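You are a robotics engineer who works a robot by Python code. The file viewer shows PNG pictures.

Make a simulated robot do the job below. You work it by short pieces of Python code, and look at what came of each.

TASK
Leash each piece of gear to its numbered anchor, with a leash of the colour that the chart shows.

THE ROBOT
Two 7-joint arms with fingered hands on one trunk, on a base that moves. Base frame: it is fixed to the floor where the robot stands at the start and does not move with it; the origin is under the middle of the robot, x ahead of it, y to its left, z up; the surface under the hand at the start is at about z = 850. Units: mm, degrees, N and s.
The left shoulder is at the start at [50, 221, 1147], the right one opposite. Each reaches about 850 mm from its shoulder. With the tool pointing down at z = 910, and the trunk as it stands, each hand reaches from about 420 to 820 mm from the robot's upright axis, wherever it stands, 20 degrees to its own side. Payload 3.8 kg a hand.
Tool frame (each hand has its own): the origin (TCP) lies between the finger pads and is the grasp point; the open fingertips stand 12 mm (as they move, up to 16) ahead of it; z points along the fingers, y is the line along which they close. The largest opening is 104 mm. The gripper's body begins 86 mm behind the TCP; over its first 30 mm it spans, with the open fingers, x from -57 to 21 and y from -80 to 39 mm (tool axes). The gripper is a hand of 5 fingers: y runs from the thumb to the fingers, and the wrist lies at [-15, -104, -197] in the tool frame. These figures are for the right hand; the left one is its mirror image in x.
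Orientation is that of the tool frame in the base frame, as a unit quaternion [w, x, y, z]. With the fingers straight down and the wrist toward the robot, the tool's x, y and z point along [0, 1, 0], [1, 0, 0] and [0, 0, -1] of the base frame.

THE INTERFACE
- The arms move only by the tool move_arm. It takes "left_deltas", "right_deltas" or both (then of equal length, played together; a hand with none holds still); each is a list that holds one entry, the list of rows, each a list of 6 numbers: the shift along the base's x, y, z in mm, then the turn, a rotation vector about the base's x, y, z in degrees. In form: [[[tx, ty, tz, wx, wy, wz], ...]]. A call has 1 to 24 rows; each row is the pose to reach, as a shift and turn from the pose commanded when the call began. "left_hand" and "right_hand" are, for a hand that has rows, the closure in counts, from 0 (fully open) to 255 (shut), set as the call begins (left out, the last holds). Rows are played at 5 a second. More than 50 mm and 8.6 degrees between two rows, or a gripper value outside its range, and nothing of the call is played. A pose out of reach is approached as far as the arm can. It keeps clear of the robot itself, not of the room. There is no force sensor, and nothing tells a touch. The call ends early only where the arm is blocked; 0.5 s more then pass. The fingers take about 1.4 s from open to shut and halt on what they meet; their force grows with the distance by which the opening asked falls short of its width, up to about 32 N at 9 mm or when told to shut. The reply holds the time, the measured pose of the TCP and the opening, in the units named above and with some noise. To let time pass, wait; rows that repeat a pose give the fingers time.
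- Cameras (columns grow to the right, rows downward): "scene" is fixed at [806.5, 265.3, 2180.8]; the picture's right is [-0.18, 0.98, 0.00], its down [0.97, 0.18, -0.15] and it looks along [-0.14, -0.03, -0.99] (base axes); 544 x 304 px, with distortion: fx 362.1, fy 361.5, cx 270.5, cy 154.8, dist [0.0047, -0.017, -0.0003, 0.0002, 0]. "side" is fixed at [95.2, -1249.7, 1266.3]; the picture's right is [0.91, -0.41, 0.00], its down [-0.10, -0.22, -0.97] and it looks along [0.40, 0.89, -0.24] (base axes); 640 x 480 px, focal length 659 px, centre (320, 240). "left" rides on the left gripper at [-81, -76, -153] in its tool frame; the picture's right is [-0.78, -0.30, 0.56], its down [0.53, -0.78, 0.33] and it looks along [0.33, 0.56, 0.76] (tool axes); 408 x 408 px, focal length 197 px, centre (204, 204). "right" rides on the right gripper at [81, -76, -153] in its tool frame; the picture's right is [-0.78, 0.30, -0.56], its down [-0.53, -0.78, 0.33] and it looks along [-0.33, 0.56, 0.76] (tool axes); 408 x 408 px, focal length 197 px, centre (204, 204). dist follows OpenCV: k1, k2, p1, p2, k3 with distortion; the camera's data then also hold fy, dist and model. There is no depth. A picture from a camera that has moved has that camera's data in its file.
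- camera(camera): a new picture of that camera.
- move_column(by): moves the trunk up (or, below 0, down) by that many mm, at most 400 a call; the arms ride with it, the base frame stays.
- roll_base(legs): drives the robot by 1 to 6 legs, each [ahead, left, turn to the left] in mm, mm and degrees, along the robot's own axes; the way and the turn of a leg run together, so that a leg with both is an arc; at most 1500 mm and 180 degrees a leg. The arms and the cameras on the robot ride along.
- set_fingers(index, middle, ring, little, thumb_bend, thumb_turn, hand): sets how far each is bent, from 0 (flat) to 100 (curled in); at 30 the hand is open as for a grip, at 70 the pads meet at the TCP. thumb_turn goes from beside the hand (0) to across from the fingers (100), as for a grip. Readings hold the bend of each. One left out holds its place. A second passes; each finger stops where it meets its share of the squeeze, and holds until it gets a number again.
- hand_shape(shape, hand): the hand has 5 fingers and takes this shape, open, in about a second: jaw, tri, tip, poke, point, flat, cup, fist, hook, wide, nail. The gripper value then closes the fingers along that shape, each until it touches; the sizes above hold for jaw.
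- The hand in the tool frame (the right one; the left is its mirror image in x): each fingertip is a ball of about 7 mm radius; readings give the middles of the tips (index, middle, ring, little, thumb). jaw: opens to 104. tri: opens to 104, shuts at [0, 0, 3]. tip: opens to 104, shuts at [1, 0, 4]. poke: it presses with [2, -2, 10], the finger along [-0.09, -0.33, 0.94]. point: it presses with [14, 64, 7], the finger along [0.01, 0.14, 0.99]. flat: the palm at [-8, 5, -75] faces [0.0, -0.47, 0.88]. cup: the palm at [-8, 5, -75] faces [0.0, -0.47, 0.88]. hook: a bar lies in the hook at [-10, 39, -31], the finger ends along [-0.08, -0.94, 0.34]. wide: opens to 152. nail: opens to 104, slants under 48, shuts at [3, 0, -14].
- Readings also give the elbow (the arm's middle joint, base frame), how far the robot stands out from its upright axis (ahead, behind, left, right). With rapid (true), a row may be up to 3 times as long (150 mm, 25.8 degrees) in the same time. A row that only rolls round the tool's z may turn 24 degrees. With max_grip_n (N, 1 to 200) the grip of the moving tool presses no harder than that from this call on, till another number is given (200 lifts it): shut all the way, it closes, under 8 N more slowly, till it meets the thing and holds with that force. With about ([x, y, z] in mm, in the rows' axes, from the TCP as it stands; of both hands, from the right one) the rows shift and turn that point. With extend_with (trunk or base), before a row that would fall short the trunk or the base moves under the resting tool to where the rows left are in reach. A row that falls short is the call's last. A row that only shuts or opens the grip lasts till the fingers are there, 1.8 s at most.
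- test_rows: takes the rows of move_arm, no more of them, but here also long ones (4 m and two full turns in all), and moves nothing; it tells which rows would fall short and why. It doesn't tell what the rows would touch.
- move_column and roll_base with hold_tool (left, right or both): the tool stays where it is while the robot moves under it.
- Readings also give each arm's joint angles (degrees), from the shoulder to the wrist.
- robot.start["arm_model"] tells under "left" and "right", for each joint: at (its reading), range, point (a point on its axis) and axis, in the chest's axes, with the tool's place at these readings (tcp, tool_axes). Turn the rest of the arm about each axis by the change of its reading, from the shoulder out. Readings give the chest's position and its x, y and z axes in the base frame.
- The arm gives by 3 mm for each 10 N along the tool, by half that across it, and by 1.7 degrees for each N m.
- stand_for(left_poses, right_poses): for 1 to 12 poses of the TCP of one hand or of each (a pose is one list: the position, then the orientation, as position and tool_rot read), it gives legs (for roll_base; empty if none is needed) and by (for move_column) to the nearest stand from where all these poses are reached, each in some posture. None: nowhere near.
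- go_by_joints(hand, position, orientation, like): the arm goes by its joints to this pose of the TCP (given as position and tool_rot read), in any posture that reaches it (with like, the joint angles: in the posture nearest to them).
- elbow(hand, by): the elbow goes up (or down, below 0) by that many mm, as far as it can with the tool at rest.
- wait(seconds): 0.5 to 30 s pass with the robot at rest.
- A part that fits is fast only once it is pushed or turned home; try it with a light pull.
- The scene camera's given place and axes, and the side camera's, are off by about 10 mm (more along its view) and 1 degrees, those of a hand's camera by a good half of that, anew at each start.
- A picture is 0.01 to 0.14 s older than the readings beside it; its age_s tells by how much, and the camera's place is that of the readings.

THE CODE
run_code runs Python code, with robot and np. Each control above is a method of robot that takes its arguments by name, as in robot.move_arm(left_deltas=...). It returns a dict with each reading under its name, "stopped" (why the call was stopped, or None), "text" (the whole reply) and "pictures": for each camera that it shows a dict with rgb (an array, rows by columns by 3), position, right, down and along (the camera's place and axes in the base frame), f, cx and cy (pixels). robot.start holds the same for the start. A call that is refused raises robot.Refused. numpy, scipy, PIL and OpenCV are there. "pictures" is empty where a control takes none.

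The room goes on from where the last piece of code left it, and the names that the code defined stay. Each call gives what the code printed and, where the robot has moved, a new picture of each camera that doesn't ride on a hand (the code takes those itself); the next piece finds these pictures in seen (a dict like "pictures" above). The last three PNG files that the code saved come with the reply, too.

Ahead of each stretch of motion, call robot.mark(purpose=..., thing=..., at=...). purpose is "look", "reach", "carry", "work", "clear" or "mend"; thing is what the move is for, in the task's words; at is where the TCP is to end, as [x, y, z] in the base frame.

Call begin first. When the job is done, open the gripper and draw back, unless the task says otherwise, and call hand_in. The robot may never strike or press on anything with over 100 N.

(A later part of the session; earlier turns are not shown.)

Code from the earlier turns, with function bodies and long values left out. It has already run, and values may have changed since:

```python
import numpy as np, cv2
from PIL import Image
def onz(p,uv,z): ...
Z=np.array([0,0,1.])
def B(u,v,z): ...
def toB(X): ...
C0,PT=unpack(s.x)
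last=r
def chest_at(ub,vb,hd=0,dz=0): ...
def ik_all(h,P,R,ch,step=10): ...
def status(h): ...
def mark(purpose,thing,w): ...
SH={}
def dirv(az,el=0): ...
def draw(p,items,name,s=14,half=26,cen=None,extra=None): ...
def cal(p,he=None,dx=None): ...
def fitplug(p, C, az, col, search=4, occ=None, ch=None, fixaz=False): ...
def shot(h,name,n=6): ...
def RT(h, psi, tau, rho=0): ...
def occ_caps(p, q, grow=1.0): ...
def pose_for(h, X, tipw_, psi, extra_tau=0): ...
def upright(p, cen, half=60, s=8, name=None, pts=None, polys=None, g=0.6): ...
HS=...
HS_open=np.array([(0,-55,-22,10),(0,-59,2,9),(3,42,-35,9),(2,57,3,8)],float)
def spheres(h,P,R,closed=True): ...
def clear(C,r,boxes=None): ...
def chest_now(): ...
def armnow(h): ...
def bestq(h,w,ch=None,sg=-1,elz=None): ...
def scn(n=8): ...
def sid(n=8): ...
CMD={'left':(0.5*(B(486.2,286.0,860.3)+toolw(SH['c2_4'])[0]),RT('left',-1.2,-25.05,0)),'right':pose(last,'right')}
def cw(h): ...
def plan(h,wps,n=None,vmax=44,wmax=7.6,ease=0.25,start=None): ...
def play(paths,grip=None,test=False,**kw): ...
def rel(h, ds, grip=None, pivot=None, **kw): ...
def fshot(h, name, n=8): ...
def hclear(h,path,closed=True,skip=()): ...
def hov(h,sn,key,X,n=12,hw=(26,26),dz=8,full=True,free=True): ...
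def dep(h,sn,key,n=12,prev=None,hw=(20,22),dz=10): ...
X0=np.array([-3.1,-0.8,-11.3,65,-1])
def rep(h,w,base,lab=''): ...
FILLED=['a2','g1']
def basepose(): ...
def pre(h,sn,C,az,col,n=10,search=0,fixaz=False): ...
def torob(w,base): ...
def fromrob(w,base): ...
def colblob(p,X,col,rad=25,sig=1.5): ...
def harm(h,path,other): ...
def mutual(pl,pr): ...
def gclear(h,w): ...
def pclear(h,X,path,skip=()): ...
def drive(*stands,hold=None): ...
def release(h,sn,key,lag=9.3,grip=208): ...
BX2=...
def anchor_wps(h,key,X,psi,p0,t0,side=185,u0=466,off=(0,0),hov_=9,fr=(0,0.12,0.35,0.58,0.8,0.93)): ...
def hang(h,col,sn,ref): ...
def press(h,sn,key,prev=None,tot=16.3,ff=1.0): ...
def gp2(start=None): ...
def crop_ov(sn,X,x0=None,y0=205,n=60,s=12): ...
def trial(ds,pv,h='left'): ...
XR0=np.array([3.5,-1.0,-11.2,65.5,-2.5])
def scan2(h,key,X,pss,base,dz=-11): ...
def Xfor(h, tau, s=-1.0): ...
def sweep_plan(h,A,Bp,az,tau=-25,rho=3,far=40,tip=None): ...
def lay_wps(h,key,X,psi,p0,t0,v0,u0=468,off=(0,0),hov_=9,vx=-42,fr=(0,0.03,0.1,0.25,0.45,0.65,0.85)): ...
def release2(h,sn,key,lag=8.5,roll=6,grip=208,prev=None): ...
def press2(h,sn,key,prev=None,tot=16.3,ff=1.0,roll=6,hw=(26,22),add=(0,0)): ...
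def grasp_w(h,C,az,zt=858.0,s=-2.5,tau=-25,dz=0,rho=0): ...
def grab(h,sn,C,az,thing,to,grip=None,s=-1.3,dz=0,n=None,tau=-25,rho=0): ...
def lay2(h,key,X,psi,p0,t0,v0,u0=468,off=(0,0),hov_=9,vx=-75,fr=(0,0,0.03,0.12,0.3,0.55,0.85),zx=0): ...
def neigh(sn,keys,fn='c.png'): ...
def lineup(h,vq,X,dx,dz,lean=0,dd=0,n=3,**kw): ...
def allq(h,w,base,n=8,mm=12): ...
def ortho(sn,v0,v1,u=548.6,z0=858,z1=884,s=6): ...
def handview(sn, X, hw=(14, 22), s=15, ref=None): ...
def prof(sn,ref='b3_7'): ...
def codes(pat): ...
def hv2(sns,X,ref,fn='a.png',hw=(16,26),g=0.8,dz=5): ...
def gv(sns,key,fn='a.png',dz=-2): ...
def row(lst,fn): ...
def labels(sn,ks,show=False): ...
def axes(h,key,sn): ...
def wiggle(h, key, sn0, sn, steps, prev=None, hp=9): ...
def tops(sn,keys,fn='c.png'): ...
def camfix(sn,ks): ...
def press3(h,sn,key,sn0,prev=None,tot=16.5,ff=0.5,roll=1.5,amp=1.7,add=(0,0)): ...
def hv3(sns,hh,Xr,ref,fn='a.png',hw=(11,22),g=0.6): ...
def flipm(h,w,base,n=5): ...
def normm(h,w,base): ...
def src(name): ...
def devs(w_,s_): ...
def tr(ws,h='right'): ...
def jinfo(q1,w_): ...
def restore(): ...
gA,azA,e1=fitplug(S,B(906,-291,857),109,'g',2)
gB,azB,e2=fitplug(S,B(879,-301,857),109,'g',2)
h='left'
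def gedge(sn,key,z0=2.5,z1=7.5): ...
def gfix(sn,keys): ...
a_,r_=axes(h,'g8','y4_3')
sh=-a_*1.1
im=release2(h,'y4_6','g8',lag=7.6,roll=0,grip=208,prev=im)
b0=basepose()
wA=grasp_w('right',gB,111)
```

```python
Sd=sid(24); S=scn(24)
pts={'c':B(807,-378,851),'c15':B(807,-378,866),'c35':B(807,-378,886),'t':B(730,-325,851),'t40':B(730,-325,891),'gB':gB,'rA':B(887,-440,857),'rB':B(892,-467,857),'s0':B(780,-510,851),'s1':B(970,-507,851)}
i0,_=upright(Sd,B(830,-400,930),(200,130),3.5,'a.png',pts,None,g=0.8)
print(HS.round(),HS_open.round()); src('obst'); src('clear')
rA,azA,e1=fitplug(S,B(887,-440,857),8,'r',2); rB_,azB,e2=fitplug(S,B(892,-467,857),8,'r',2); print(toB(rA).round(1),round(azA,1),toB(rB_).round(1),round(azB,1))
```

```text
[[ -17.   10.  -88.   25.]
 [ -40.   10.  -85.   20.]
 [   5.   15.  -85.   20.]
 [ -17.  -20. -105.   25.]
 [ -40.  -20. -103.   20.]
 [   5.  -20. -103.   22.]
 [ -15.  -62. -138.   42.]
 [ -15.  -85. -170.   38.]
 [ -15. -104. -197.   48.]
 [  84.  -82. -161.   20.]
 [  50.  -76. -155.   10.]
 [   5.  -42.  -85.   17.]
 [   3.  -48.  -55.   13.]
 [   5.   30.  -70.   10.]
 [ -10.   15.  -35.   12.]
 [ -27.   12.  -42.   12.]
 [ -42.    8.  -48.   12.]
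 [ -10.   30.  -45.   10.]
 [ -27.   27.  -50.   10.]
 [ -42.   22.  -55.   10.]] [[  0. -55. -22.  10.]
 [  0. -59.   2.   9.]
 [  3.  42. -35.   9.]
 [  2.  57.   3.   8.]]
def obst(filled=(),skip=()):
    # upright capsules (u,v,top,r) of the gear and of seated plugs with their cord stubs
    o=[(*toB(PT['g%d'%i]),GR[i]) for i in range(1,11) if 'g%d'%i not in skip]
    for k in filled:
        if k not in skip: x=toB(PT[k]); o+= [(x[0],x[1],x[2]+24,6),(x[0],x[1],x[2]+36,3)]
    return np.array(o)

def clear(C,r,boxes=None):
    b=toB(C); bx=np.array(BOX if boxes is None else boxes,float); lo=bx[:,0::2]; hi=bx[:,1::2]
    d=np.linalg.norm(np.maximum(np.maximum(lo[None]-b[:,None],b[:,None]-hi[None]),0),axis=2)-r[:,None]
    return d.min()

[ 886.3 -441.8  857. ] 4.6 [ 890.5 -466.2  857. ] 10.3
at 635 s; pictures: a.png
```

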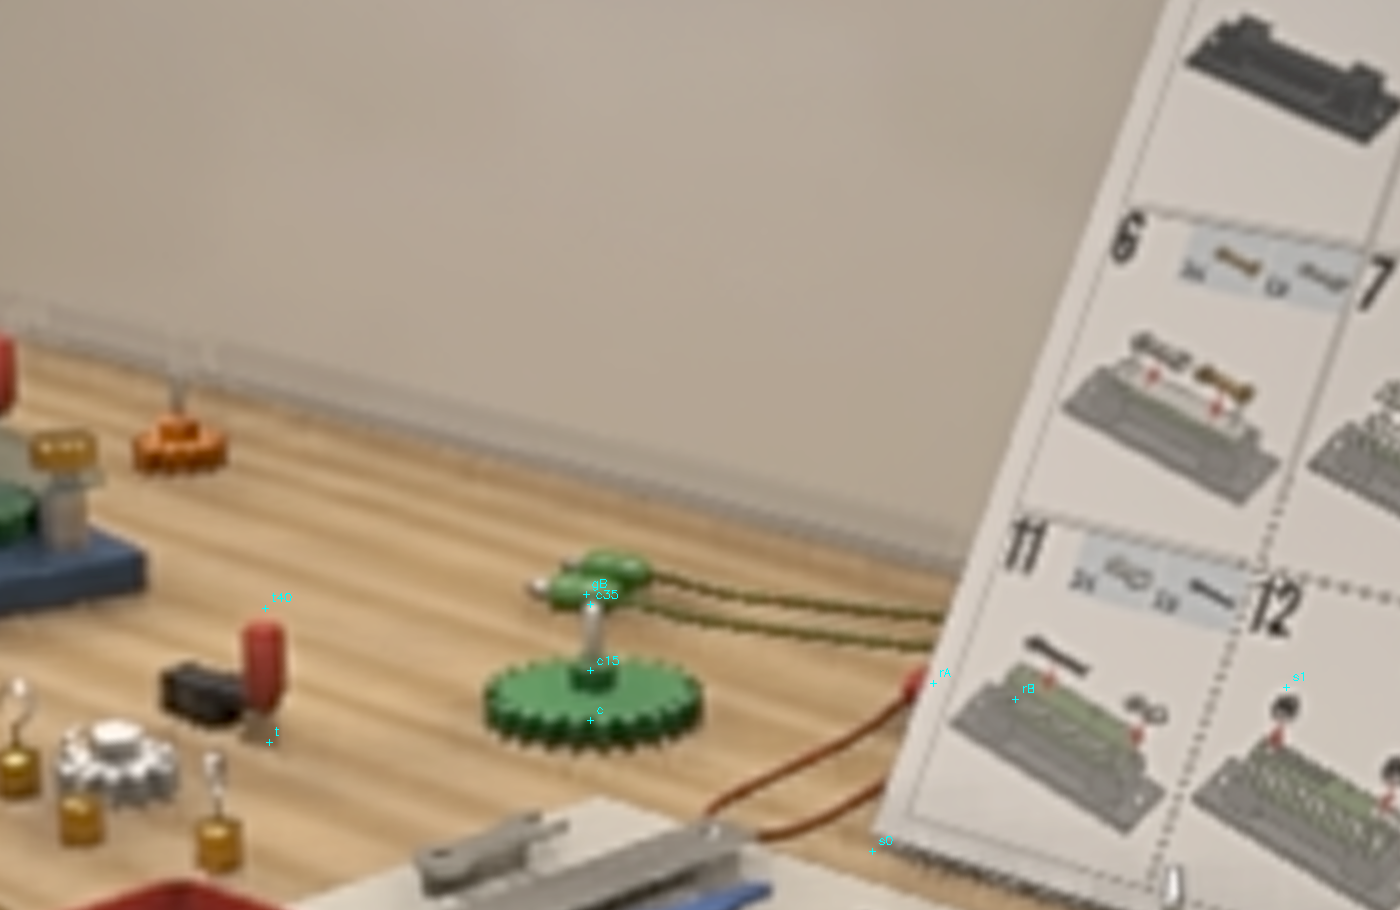

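```python
BX2=np.array([b for b in np.array(BX2).tolist() if not(b[0]==470 and b[1]==850)]+[[470,745,-430,-250,850,895],[774,840,-411,-345,850,860],[801,813,-384,-372,850,887],[655,752,-900,-432,850,880]],float)
SG=(215,-165,10)
dn,sw=sweep_plan('right',gB,gA,111,rho=5,far=38); print(np.round(dn),np.round(sw))
for w in dn+sw:
    C_,r_=spheres('right',B(*w[:3]),RT('right',*w[3:]),False); d_=[clear(C_[i:i+1],r_[i:i+1],BX2[1:]) for i in range(len(r_))]; i=int(np.argmin(d_)); print(round(d_[i],1),i,toB(C_[i]).round())
print(gclear('right',grasp_w('right',gB,111)))
wt=tuple(np.array(dn[0])+[-12,0,115,0,4,0]); wtn=fromrob(torob(wt,SG),b0); print(np.round(wt),np.round(wtn))
for _ in range(2): fshot('left','tmp',2); fshot('right','tmp',2)
wl=fromrob((480,350,1060,-15,0,0),b0)
c0=cw('left'); p0=np.array(c0[:3]); P,R=CMD['left']; zh=toB(R[:,2])*[1,1,0]; zh/=np.linalg.norm(zh)
plL=plan('left',[tuple(p0-zh*7+[0,0,19])+c0[3:],tuple(p0-zh*30+[0,0,62])+(c0[3],c0[4]-6,0),(575,205,1048,-15,32,0),wl],n=17,ease=0.2)
pr=plan('right',[wtn],n=12,ease=0.3)
print(hclear('left',plL),hclear('right',pr,closed=False)); print(min(mutual(plL,pr))); play({'left':plL,'right':pr},test=True)
for base in[(0,-203,10),(0,-170,10)]:
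    scan2('right','a10',XR0,(60,70,80,90),base,dz=-9); scan2('left','g9',Xfor('left',-31,-2),(-15,-25,-35,-45),base,dz=-9)
```

```text
gap 27.8
[[ 843. -320.  911.   21.  -25.    5.]
 [ 843. -320.  878.   21.  -25.    5.]
 [ 843. -320.  866.   21.  -25.    5.]] [[ 847. -319.  866.   21.  -25.    5.]
 [ 865. -312.  866.   21.  -25.    5.]]
14.6 8 [ 795. -442. 1092.]
13.1 21 [ 787. -341.  882.]
1.7 21 [ 787. -341.  870.]
2.4 21 [ 791. -339.  870.]
7.1 21 [ 809. -332.  870.]
(np.float64(14.6), 22, [846.0, -327.0, 877.0])
[ 831. -320. 1026.   21.  -21.    5.] [ 593. -223. 1026.   18.  -21.    5.]
tmp read-cmd [-0.1 -1.   0.2]
tmp read-cmd [0.2 0.1 0.4]
tmp read-cmd [-0.1 -0.7  0.2]
tmp read-cmd [0.1 0.1 0.3]
[ -1.   2.  20.  45.  56.  69.  83. 103. 124. 140. 148. 157. 167. 177. 189. 194. 195.] [154. 150. 142. 132. 122. 114. 107. 101.  96.  92.  90.  89.]
156
17 rows: every row is in reach
60 [25.4, 26.0, [563.0, 138.0, 905.0, 6.0], 1.2] ([74, -9, -92, 67, -6, -76, 20], 14, [330, -293, 1030]) cam [375.  57. 875.]
70 [27.3, 26.0, [563.0, 138.0, 905.0, 6.0], 0.2] ([75, -2, -92, 76, -6, -68, 18], 21, [344, -327, 1030]) cam [375.  25. 875.]
80 [32.5, 26.0, [563.0, 138.0, 905.0, 6.0], 0.2] ([75, 5, -92, 82, -6, -58, 15], 28, [353, -359, 1031]) cam [381.  -7. 875.]
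90 [39.9, 26.0, [563.0, 138.0, 905.0, 6.0], 0.2] ([75, 10, -92, 85, -5, -47, 11], 33, [357, -387, 1032]) cam [393. -38. 875.]
-15 [15.8, 2.0, [673.0, 42.0, 932.0, 8.0], 44.6] ([72, 21, -68, 73, -1, -73, 9], 42, [252, 146, 1032]) cam [550. -53. 937.]
-25 [13.6, 25.0, [673.0, 42.0, 932.0, 8.0], 44.2] ([71, 27, -68, 80, 3, -65, 4], 50, [235, 175, 1032]) cam [527. -30. 937.]
-35 [7.2, 25.0, [673.0, 42.0, 932.0, 8.0], 43.7] ([69, 33, -67, 84, 8, -55, -2], 56, [218, 198, 1032]) cam [508.  -3. 937.]
-45 [2.7, 25.0, [673.0, 42.0, 932.0, 8.0], 43.0] ([67, 37, -65, 86, 15, -45, -12], 58, [202, 215, 1031]) cam [495.  27. 937.]
60 [25.4, 26.0, [563.0, 138.0, 905.0, 6.0], 1.2] ([75, -2, -93, 77, -6, -79, 21], 21, [344, -294, 1030]) cam [375.  57. 875.]
70 [27.3, 26.0, [563.0, 138.0, 905.0, 6.0], 0.2] ([75, 5, -93, 84, -6, -70, 19], 28, [353, -328, 1031]) cam [375.  25. 875.]
80 [32.5, 26.0, [563.0, 138.0, 905.0, 6.0], 0.2] ([75, 11, -93, 89, -6, -59, 15], 34, [358, -359, 1033]) cam [381.  -7. 875.]
90 [39.9, 26.0, [563.0, 138.0, 905.0, 6.0], 0.2] ([75, 17, -92, 92, -5, -47, 11], 40, [359, -387, 1034]) cam [393. -38. 875.]
-15 [15.8, 2.0, [673.0, 42.0, 932.0, 8.0], 44.6] ([73, 17, -69, 72, -2, -76, 10], 39, [261, 160, 1032]) cam [550. -53. 937.]
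-25 [13.6, 25.0, [673.0, 42.0, 932.0, 8.0], 44.2] ([72, 24, -70, 79, 2, -68, 6], 47, [246, 191, 1032]) cam [527. -30. 937.]
-35 [7.2, 25.0, [673.0, 42.0, 932.0, 8.0], 43.7] ([71, 29, -69, 84, 6, -58, 0], 52, [230, 216, 1033]) cam [508.  -3. 937.]
-45 [2.7, 25.0, [673.0, 42.0, 932.0, 8.0], 43.0] ([69, 34, -68, 87, 13, -48, -8], 57, [214, 236, 1032]) cam [495.  27. 937.]
at 635 s; pictures: scene, side
```

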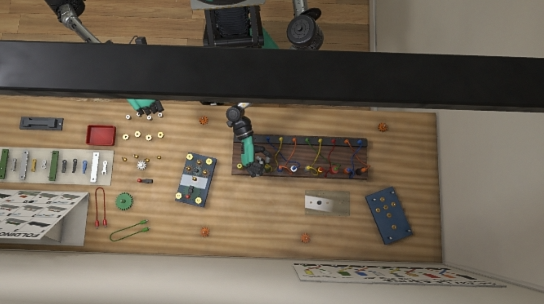

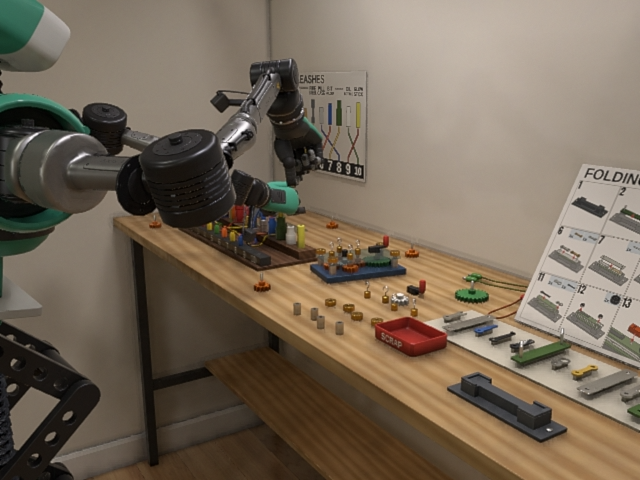

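```python
SG=(215,-140,10); wtn=fromrob(torob(wt,SG),b0); pr=plan('right',[wtn],n=12,ease=0.3); print(np.round(wtn),hclear('right',pr,closed=False),min(mutual(plL,pr)))
assert play({'left':plL,'right':pr},test=True)
mark('clear','yellow leash plug in the monocular',wl)
play({'left':plL,'right':pr},grip={'right':0}); status('left'); status('right')
h='right'; mark('reach','green leash',dn[2])
drive(SG); status('left'); status(h)
p=fshot(h,'g3_0',10); q=cal(p); oc=occ_caps(p,q,1.0)
A,azA,e1=fitplug(q,gB,111,'g',3,occ=oc); Bp,azB,e2=fitplug(q,gA,111,'g',3,occ=oc); print(toB(A).round(1),azA,e1,toB(Bp).round(1),azB,e2)
Image.fromarray(np.hstack([cv2.resize(p['rgb'],(792,792),interpolation=cv2.INTER_CUBIC),draw(q,[(A+9*dirv(azA),dirv(azA)),(Bp+9*dirv(azB),dirv(azB))],None,12,33)])).save('a.png')
```

```text
[ 592. -248. 1026.   18.  -21.    5.] [154. 150. 142. 132. 123. 115. 108. 103.  98.  95.  93.  93.] 160
17 rows: every row is in reach
left t 638.6 pos [ 414.2  368.6 1059.2] psi,tau,roll [-7.6 -0.  -0.5] w 20.1 tips [-1.8, 18.5, -13.9] [-2.1, -17.7, -14.8] el [   9.  477. 1162.] q [112.  88. -86. 114.  90. -70.  13.]
right t 638.6 pos [ 592.2 -248.8 1027. ] psi,tau,roll [ 18.5 -20.8   5.1] w 100.9 tips [-0.4, 56.2, 2.9] [0.4, -59.8, 2.7] el [ 242. -482. 1134.] q [ 87.  64. -66.  87.  96. -69.  17.]
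legs [[213.0, -133.0, 2.0]] base [ 212.5 -140.7   10.2] stands out [640.0, 337.0, 576.0, 540.0]
left t 641.0 pos [ 621.4  287.3 1062.1] psi,tau,roll [-5.   0.1 -0.2] w 20.1 tips [-1.8, 18.5, -13.9] [-2.1, -17.7, -14.8] el [ 210.  379. 1163.] q [112.  88. -86. 114.  90. -70.  13.]
right t 641.0 pos [ 828.  -321.3 1026.7] psi,tau,roll [ 21.1 -20.9   5. ] w 100.9 tips [-0.4, 56.2, 2.9] [0.4, -59.8, 2.7] el [ 489. -572. 1133.] q [ 87.  64. -66.  87.  96. -69.  17.]
g3_0 read-cmd [-0.4  0.3  0.5]
[ 879.2 -302.   857. ] 112.08693639600087 0.033768505553469726 [ 905.1 -291.5  857. ] 111.88833060479124 0.03546541233640174
at 641 s; pictures: scene, side, a.png
```

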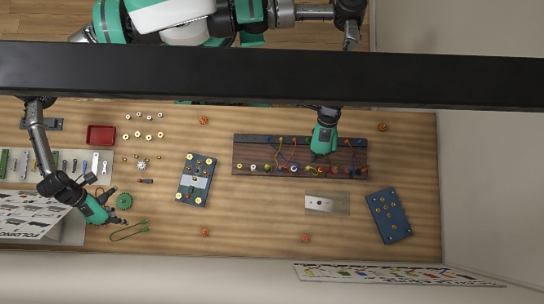

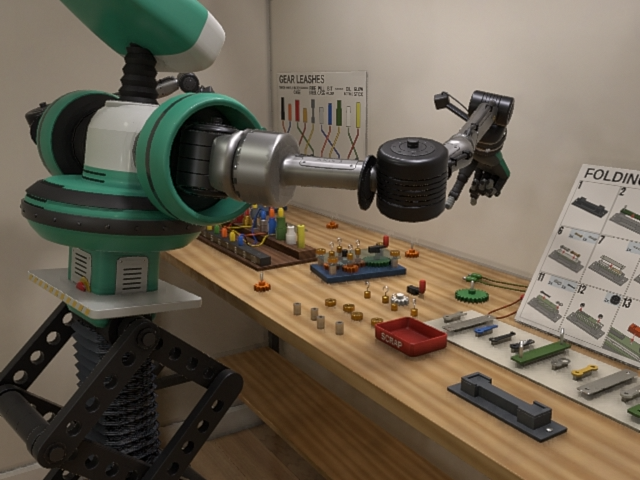

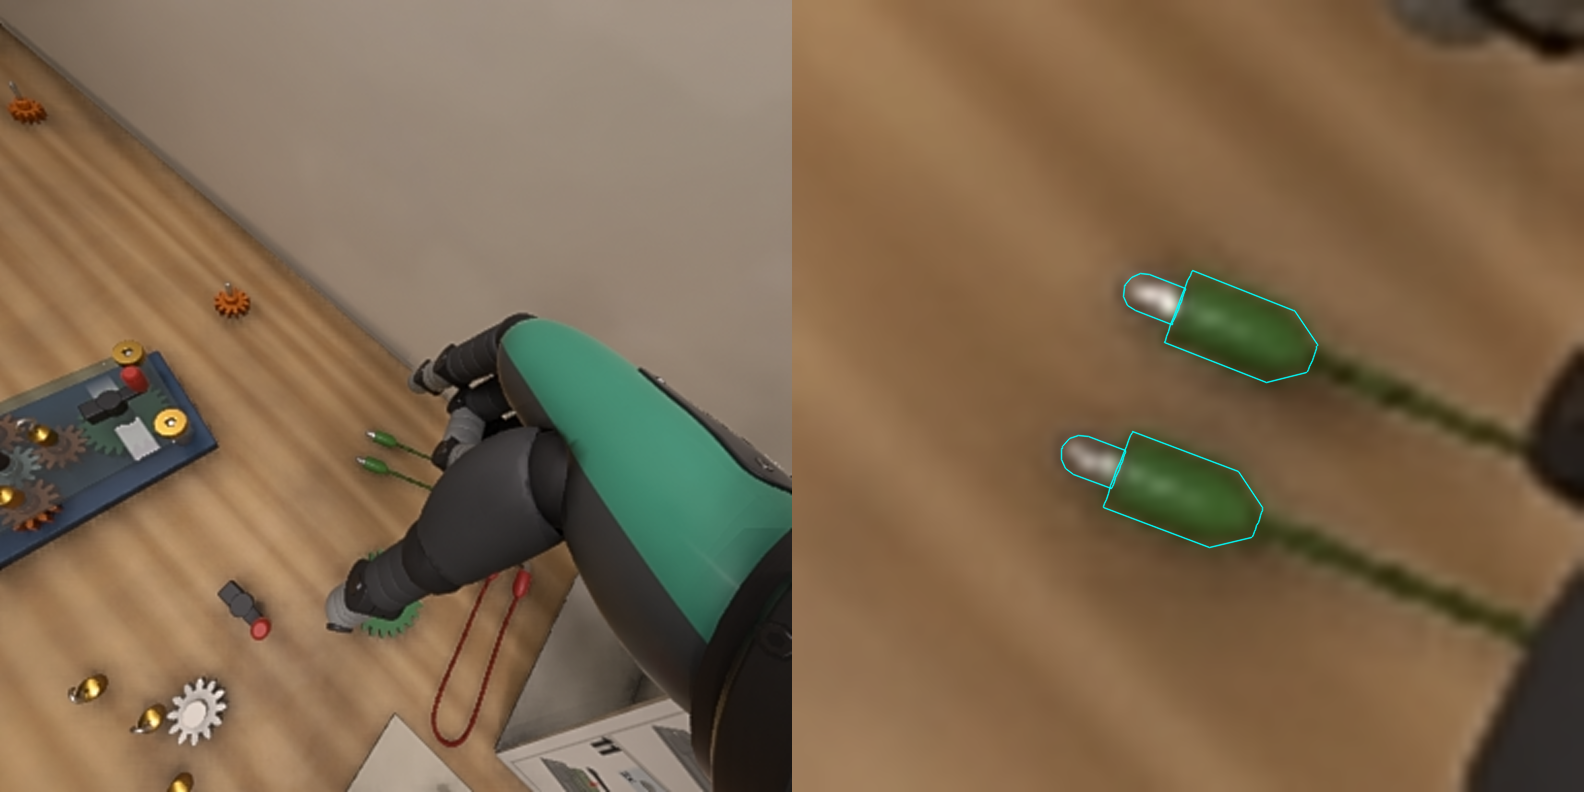

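```python
az=112; tip=0.5*(np.array(last['right_fingertips'][0])+[0.1,57.6,2.1])
dn,sw=sweep_plan(h,A,Bp,az,rho=6,tip=tip,far=38)
p1=plan(h,dn,n=9); p2=plan(h,sw,n=4,start=p1[-1]); print(hclear(h,p1+p2,closed=False))
w=grasp_w(h,A,az,dz=17,s=-1.5); c0=np.array(sw[-1]); p3=plan(h,[tuple(0.55*c0+0.45*np.array(w)+[0,0,10,0,0,1]),w],n=9,start=p2[-1])
assert play({h:p1+p2+p3},test=True)
play({h:p1+p2}); status(h)
play({h:p3},grip={h:194}); status(h)
for _ in range(2): fshot(h,'g3_1',3)
C,az=pre(h,'g3_1',A,az,'g')
```

```text
gap 28.0
[72. 60. 40. 25. 16. 15. 15.  4.  1.  1.  1.  1.  1.]
22 rows: every row is in reach
right t 643.9 pos [ 863.9 -311.2  866.8] psi,tau,roll [ 22.1 -25.    6. ] w 100.9 tips [-0.4, 56.2, 2.9] [0.4, -59.8, 2.7] el [ 507. -540. 1079.] q [ 72.  55. -68.  71. 100. -54.   3.]
right t 646.2 pos [ 879.2 -300.1  860.7] psi,tau,roll [ 22.  -25.    0.1] w 25.7 tips [2.0, 19.0, -14.2] [1.3, -20.5, -15.1] el [ 511. -538. 1070.] q [ 70.  54. -66.  70. 100. -48.  -1.]
g3_1 read-cmd [ 0.6 -0.3 -0.3]
g3_1 read-cmd [ 0.4 -0.2 -0.2]
g3_1 read-cmd [ 0.3 -0.2 -0.1]
plug [ 879.6 -301.9  857. ] 111.5 rms 0.075 tips [ 898.1 -296.4  874.8] [ 861.9 -312.2  875.4]
at 646 s; pictures: scene, side, a.png
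```

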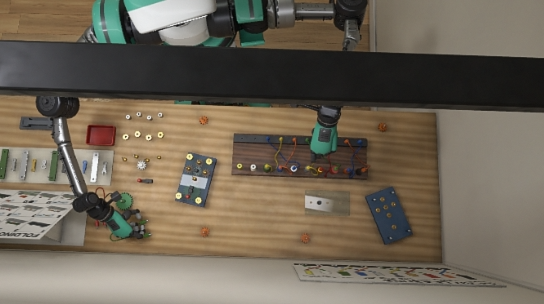

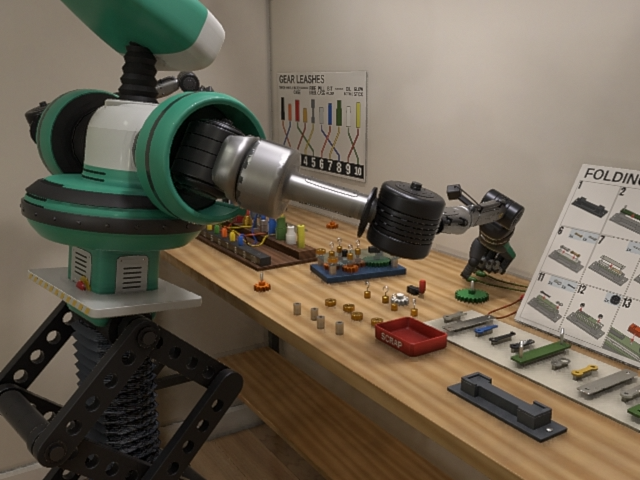

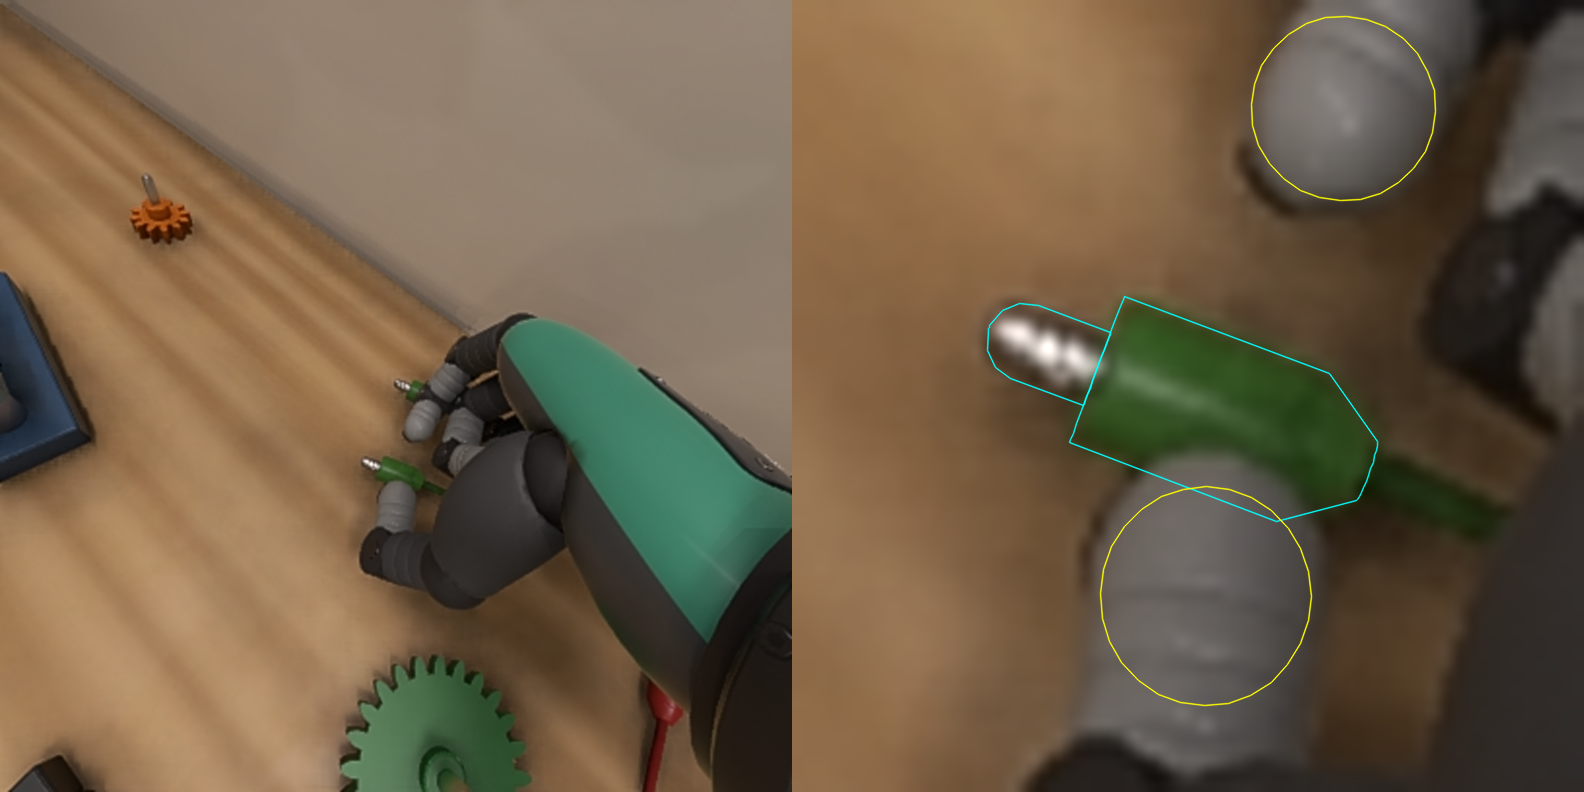

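```python
wa=pose_for(h,XR0,PT['a10']+Z*9,76)
X=grab(h,'g3_2',C,az,'green leash, first plug to anchor 10',wa,s=-2.5,dz=-0.2)
Image.fromarray(hv3(['b3_7','y3_2','g3_2'],'right',XR0,'b3_7')).save('c.png')
```

```text
right t 647.1 pos [ 880.3 -298.9  843.6] psi,tau,roll [ 21.8 -25.    0.1] w 25.4 tips [2.0, 19.0, -14.2] [2.4, -20.7, -15.8] el [ 508. -533. 1065.] q [ 68.  53. -66.  69. 100. -46.  -2.]
right t 648.4 pos [ 880.3 -299.   843.7] psi,tau,roll [ 21.8 -25.    0.1] w 8.7 tips [3.8, 9.2, -13.4] [2.1, -13.8, -15.9] el [ 510. -535. 1063.] q [ 68.  53. -66.  69. 100. -46.  -2.]
right t 649.2 pos [ 880.2 -298.9  844. ] psi,tau,roll [ 21.7 -25.   -0. ] w 6.1 tips [4.2, 8.5, -12.8] [3.0, -13.9, -15.1] el [ 510. -535. 1063.] q [ 68.  53. -66.  69. 100. -46.  -2.]
right t 650.4 pos [ 879.1 -301.1  874.1] psi,tau,roll [ 21.7 -25.   -0. ] w 6.0 tips [4.2, 8.5, -12.8] [3.0, -13.9, -15.1] el [ 510. -535. 1074.] q [ 70.  54. -65.  72.  99. -49.   2.]
g3_2 read-cmd [-0.3 -0.   1.2]
X [  4.9  -1.1 -10.6  65.5  -2.5]
at 650 s; pictures: scene, side, a.png, b.png, c.png
```

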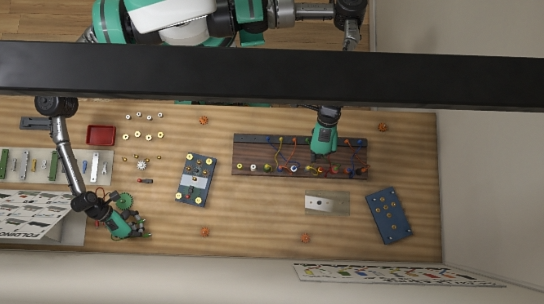

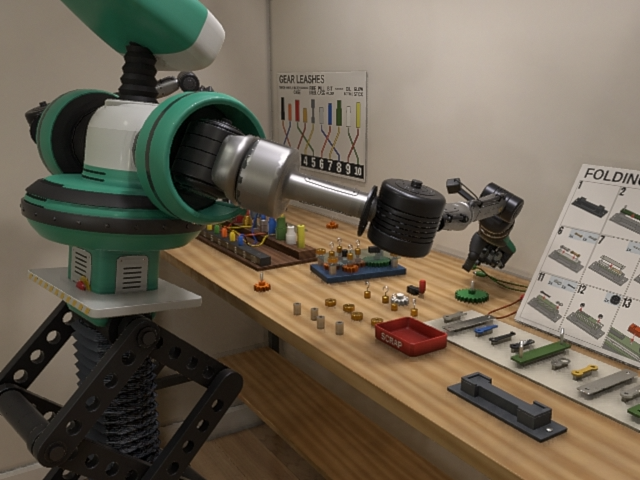

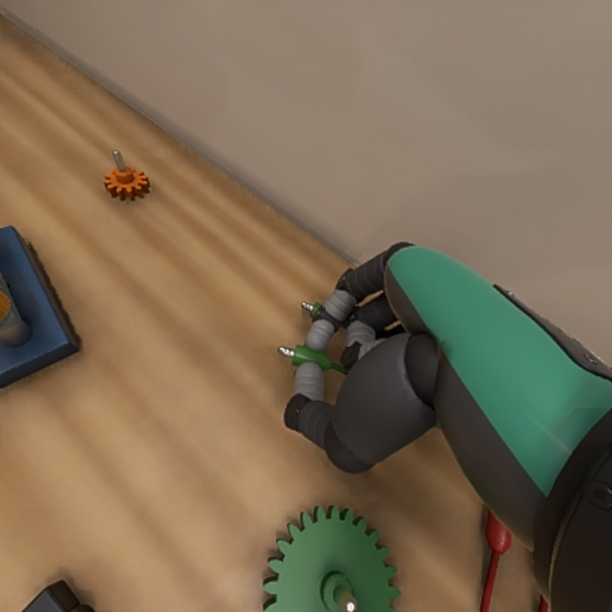

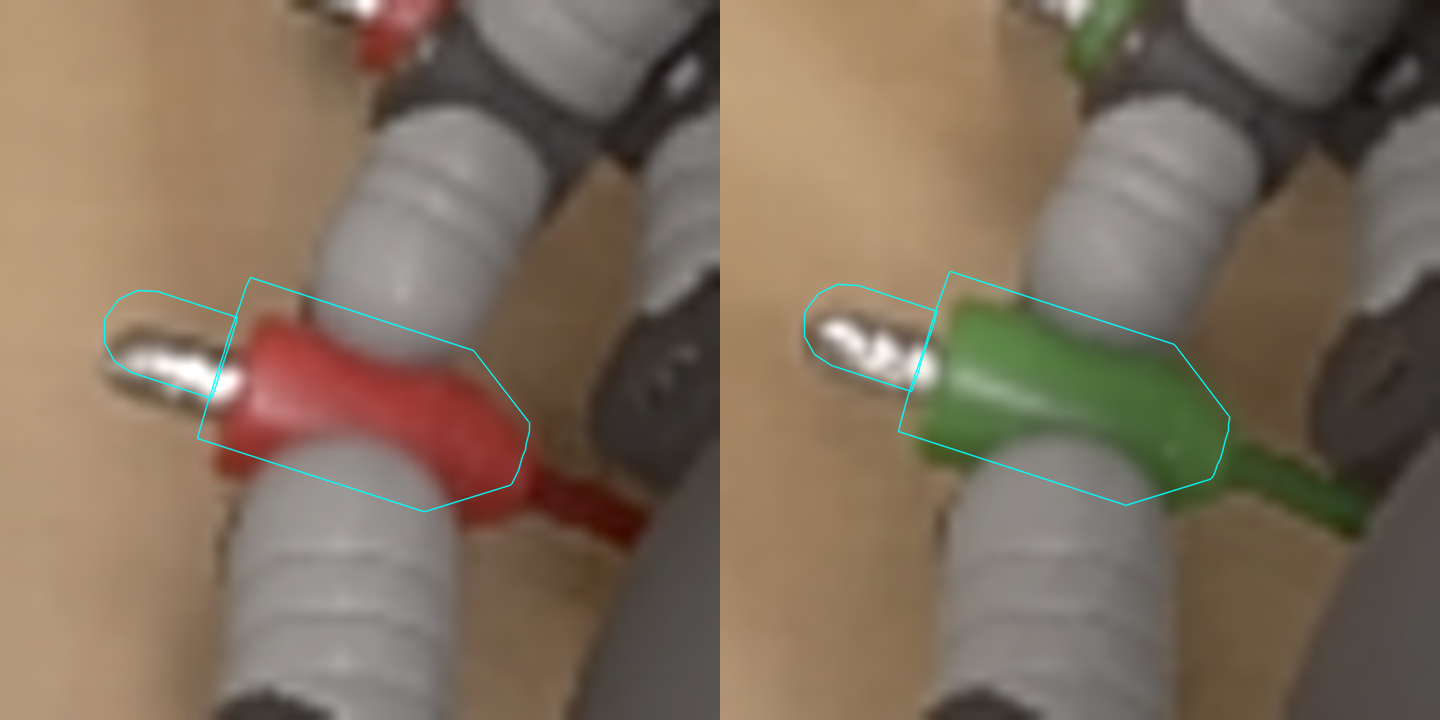

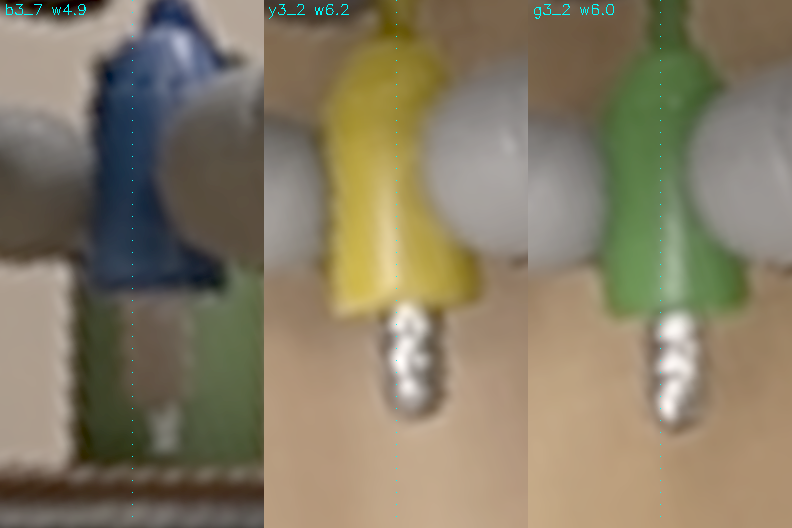

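```python
X=np.array([4.2,-1.0,-10.8,66,-2.5]); b0=basepose(); SA=(0,-178,10)
wlay=(458,-62,1222,68,42,0); wc=fromrob(torob(wlay,SA),b0); print(np.round(wc))
pl=plan(h,[(886,-300,985,23,-12,0),(898,-292,1128,33,14,0),(820,-190,1218,50,33,0),wc],n=24,ease=0.17,vmax=47,wmax=8.2); print(len(pl),hclear(h,pl)); print(play({h:pl},test=True)); print(harm(h,pl,armnow('left')))
ch=chest_now()
def polegap(P_,R_,ch,h='right'):
    sol=[s_ for s_ in ik_all(h,P_,R_,ch,4) if s_[0][5]<0 and s_[0][1]<90 and 40<s_[0][0]<150]
    return round(90-max(s_[0][1] for s_ in sol)) if sol else None
print([polegap(P_,R_,ch) for P_,R_ in pl[::3]])
print([(toB(P_)-[0,0,259]).round().astype(int).tolist() for P_,R_ in pl[9:]])
def lay3(h,key,X,psi,p0,t0,u0,v0,off=(0,0)):
    wh=pose_for(h,X,PT[key]+Z*9,psi); va=toB(PT[key])[1]; ou,ov=off
    mix=lambda f:(p0+f*(psi-p0),t0+f*(wh[4]-t0),f*wh[5])
    return [(u0-ou,v0-ov,1128)+mix(0),(u0-ou+2,v0+7-ov,1104)+mix(0),(u0-ou+16,v0+42-ov,1085)+mix(0.03),(u0+42-ou*0.7,v0+70-ov*0.7,1054)+mix(0.12),(546,v0+78,1012)+mix(0.3),(590,v0+76,978)+mix(0.55),(614,va-24,958)+mix(0.85),(602,va-8,942)+mix(1),(wh[0]+6,wh[1]-1,wh[2]+20)+mix(1),wh],wh
wps,wh=lay3(h,'a10',X,76,68,42,464,-66,off=(6,0)); p2=plan(h,wps,n=24,ease=0.15,vmax=46,wmax=8,start=(B(*wlay[:3]),RT(h,*wlay[3:]))); print(len(p2),hclear(h,p2),pclear(h,X,p2))
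chA=chest_at(*SA); print([ (lambda b:None if b is None else round(b[1]))(bestq(h,w_,chA)) for w_ in [wlay]+wps])
```

```text
[ 670.  -23. 1222.   68.   42.    0.]
24 [ 28.  32.  38.  45.  44.  43.  42.  42.  42.  43.  50.  66.  85. 107. 130. 155. 179. 204. 229. 254. 277. 288. 285. 284.]
24 rows: every row is in reach
True
[578, 572, 561, 545, 529, 513, 498, 486, 475, 465, 451, 429, 404, 379, 355, 330, 307, 285, 266, 242, 213, 193, 184, 182]
[34, 33, 37, 43, 47, 51, 57, 65]
[[898, -293, 863], [894, -285, 889], [881, -267, 913], [864, -246, 933], [846, -222, 948], [826, -197, 958], [804, -171, 960], [783, -146, 961], [760, -120, 962], [738, -95, 962], [715, -71, 963], [694, -48, 963], [678, -31, 963], [671, -24, 963], [670, -23, 963]]
24 [338. 330. 313. 291. 269. 248. 226. 213. 206. 195. 185. 171. 152. 134. 112.  91.  70.  56.  51.  53.  42.  28.  20.  19.] [327, 318, 301, 280, 258, 236, 215, 204, 201, 194, 180, 160, 140, 122, 106, 92, 78, 70, 60, 44, 32, 17, 9, 8]
[33, 26, 26, 33, 35, 35, 35, 34, 32, 31, 31]
at 650 s; pictures: scene, side
```

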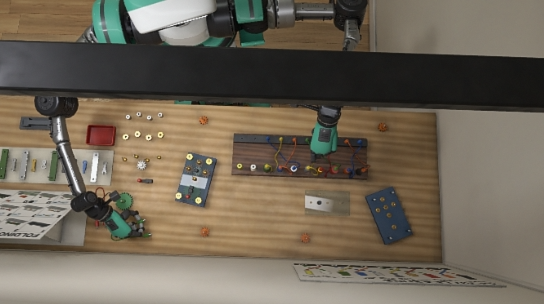

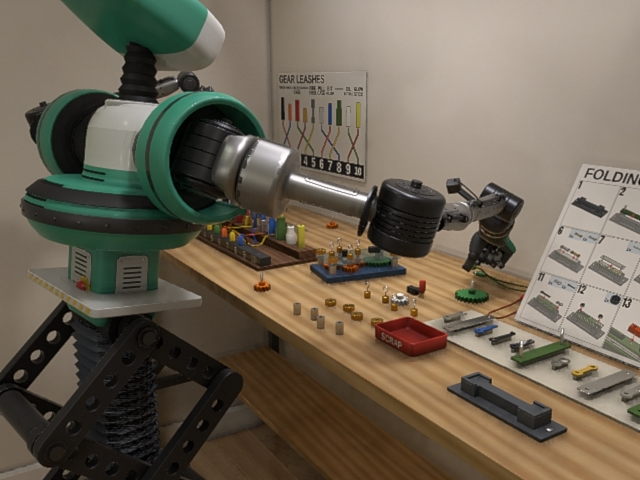

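```python
mark('carry','green leash, first plug to anchor 10',wa)
play({h:pl}); status(h)
drive(SA); status(h); status('left')
G=CMD[h][0]-Z*238
for i in range(5):
    p=shot(h,'tmp',1); q=cal(p); uv=colblob(q,G,'g',40); print(np.round(uv,1),toB(onz(q,uv,G[2])-CMD[h][0]).round())
fshot(h,'g3_3',12)
Image.fromarray(hv3(['b3_7','y3_5','g3_2','g3_3'],'right',XR0,'b3_7')).save('a.png')
Image.fromarray(cv2.resize(SH['g3_3']['rgb'],(714,714),interpolation=cv2.INTER_CUBIC)).save('b.png')
```

```text
right t 656.1 pos [ 671.6  -22.6 1220.9] psi,tau,roll [68.1 42.1 -0.2] w 6.1 tips [4.2, 8.4, -13.8] [3.4, -14.3, -14.6] el [ 563. -386. 1268.] q [121.  21. -73. 106.  67. -89.  12.]
legs [[-216.0, 0.0, -0.0]] base [  -2.7 -176.6   10. ] stands out [539.0, 393.0, 575.0, 362.0]
right t 658.5 pos [ 459.1  -60.1 1221.9] psi,tau,roll [68.3 42.2 -0.3] w 6.0 tips [4.3, 8.7, -14.6] [1.8, -13.4, -15.6] el [ 350. -421. 1266.] q [121.  21. -73. 106.  67. -89.  12.]
left t 658.5 pos [ 410.1  250.5 1061.8] psi,tau,roll [-5.   0.1 -0.2] w 20.1 tips [-1.8, 18.5, -13.9] [-2.1, -17.7, -14.8] el [  -2.  341. 1160.] q [112.  88. -86. 114.  90. -70.  13.]
[  0.9 212.4] [ -31.  -10. -238.]
[  3.9 212.9] [ -29.  -10. -238.]
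[  9.1 213.1] [ -24.   -9. -238.]
[ 12.2 213.1] [ -21.   -8. -238.]
[ 15.7 213.2] [ -18.   -7. -238.]
g3_3 read-cmd [-0.   0.5 -0.1]
at 662 s; pictures: scene, side, a.png, b.png
```

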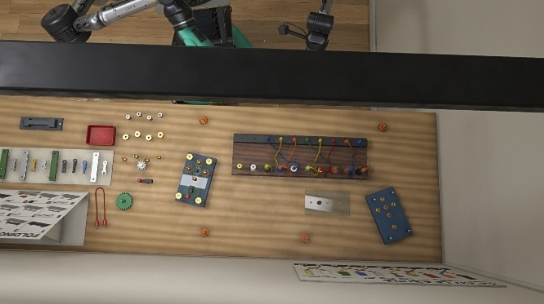

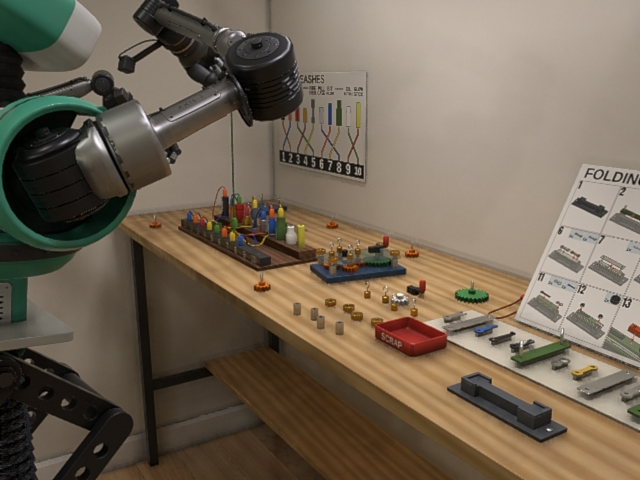

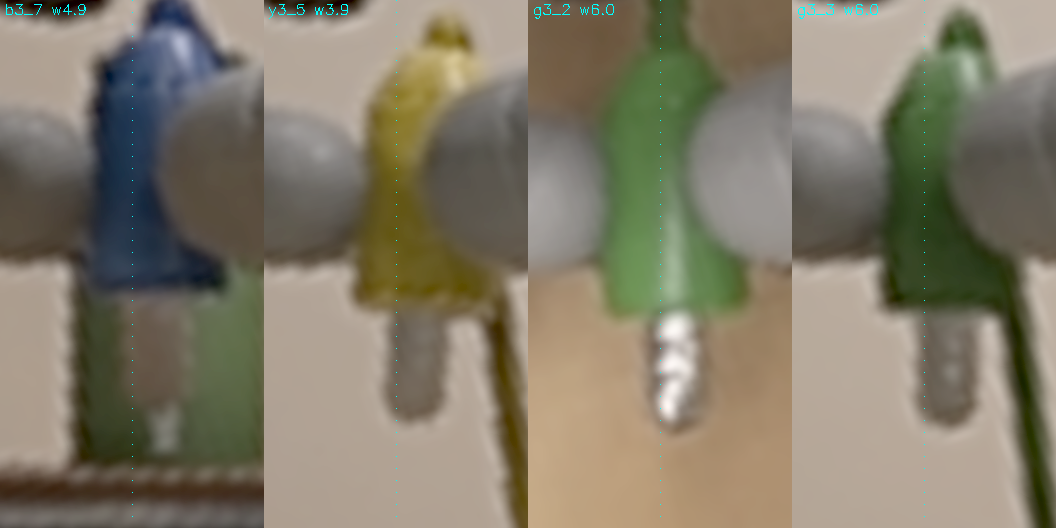

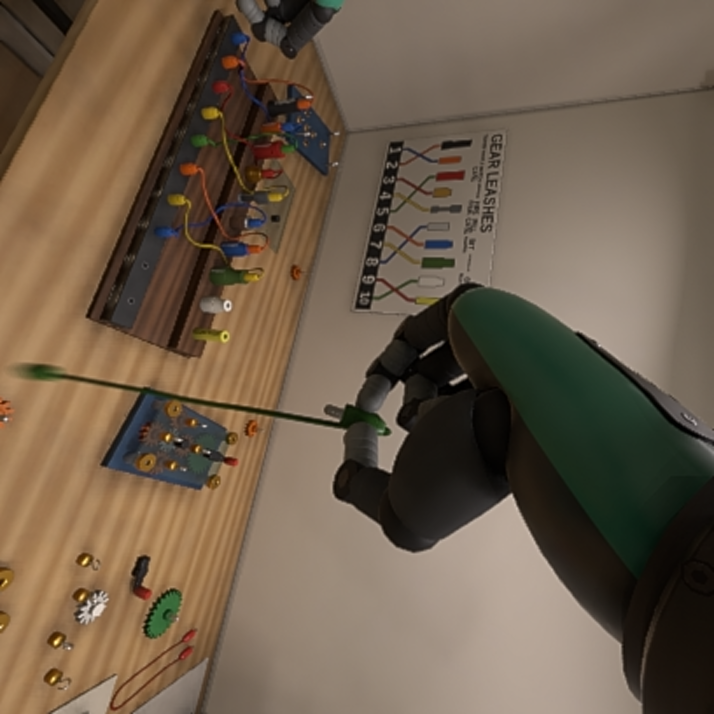

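```python
for i in range(10):
    p=shot(h,'tmp',1); q=cal(p); uv=colblob(q,G,'g',30); print(last['time'],np.round(uv,1),toB(onz(q,uv,G[2])-CMD[h][0]).round())
```

```text
658.5 [ 33.5 214. ] [   1.   -4. -238.]
658.5 [ 33.4 214. ] [   1.   -4. -238.]
658.5 [ 33.5 214. ] [   1.   -4. -238.]
658.5 [ 33.4 214. ] [   1.   -4. -238.]
658.5 [ 33.4 213.9] [   1.   -4. -238.]
658.5 [ 33.4 214. ] [   1.   -4. -238.]
658.5 [ 33.5 214. ] [   1.   -4. -238.]
658.5 [ 33.4 214. ] [   1.   -4. -238.]
658.5 [ 33.4 214. ] [   1.   -4. -238.]
658.5 [ 33.4 214. ] [   1.   -4. -238.]
at 662 s; pictures: none, as the robot has not moved
```

```python
X=np.array([4.2,-1.0,-10.5,68,-3.])
wps,wh=lay3(h,'a10',X,76,68,42,464,-64,off=(2,-4)); p2=plan(h,wps,n=24,ease=0.15,vmax=46,wmax=8); print(len(p2),hclear(h,p2),pclear(h,X,p2),min(harm(h,p2,armnow('left'))))
w1=pose_for(h,X,PT['a10']-Z*18,76)
assert len(p2)<=24 and play({h:p2},test=True) and play({h:p2[:-1]+[(B(*w1[:3]),RT(h,*w1[3:]))]},test=True)
mark('carry','green leash, first plug to anchor 10',wh)
play({h:p2}); status(h)
vq=hov(h,'g3_4','a10',X,dz=14)
Image.fromarray(hv3(['b3_7','y3_6','g3_3','g3_4'],'right',XR0,'b3_7')).save('c.png')
```

```text
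24 [338. 330. 312. 291. 269. 247. 226. 213. 206. 196. 186. 168. 149. 130. 109.  87.  68.  55.  50.  52.  41.  28.  20.  19.] [327, 318, 301, 280, 258, 236, 215, 205, 202, 196, 178, 157, 137, 119, 103, 89, 76, 69, 60, 44, 32, 17, 9, 8] 152
24 rows: every row is in reach
24 rows: every row is in reach
right t 667.2 pos [573.6  41.6 906.1] psi,tau,roll [76.2 68.1 -3.3] w 5.0 tips [3.3, 8.5, -13.1] [1.8, -13.4, -15.6] el [ 369. -332. 1101.] q [  91.    4. -109.   86.    2.  -65.   32.]
g3_4 read-cmd [-0.3  0.9 -1.4]
tip-hole [-0.05  0.3   8.57] w 5.0 [3.3, 8.5, -13.1] [1.8, -13.4, -15.6]
at 667 s; pictures: scene, side, a.png, b.png, c.png
```

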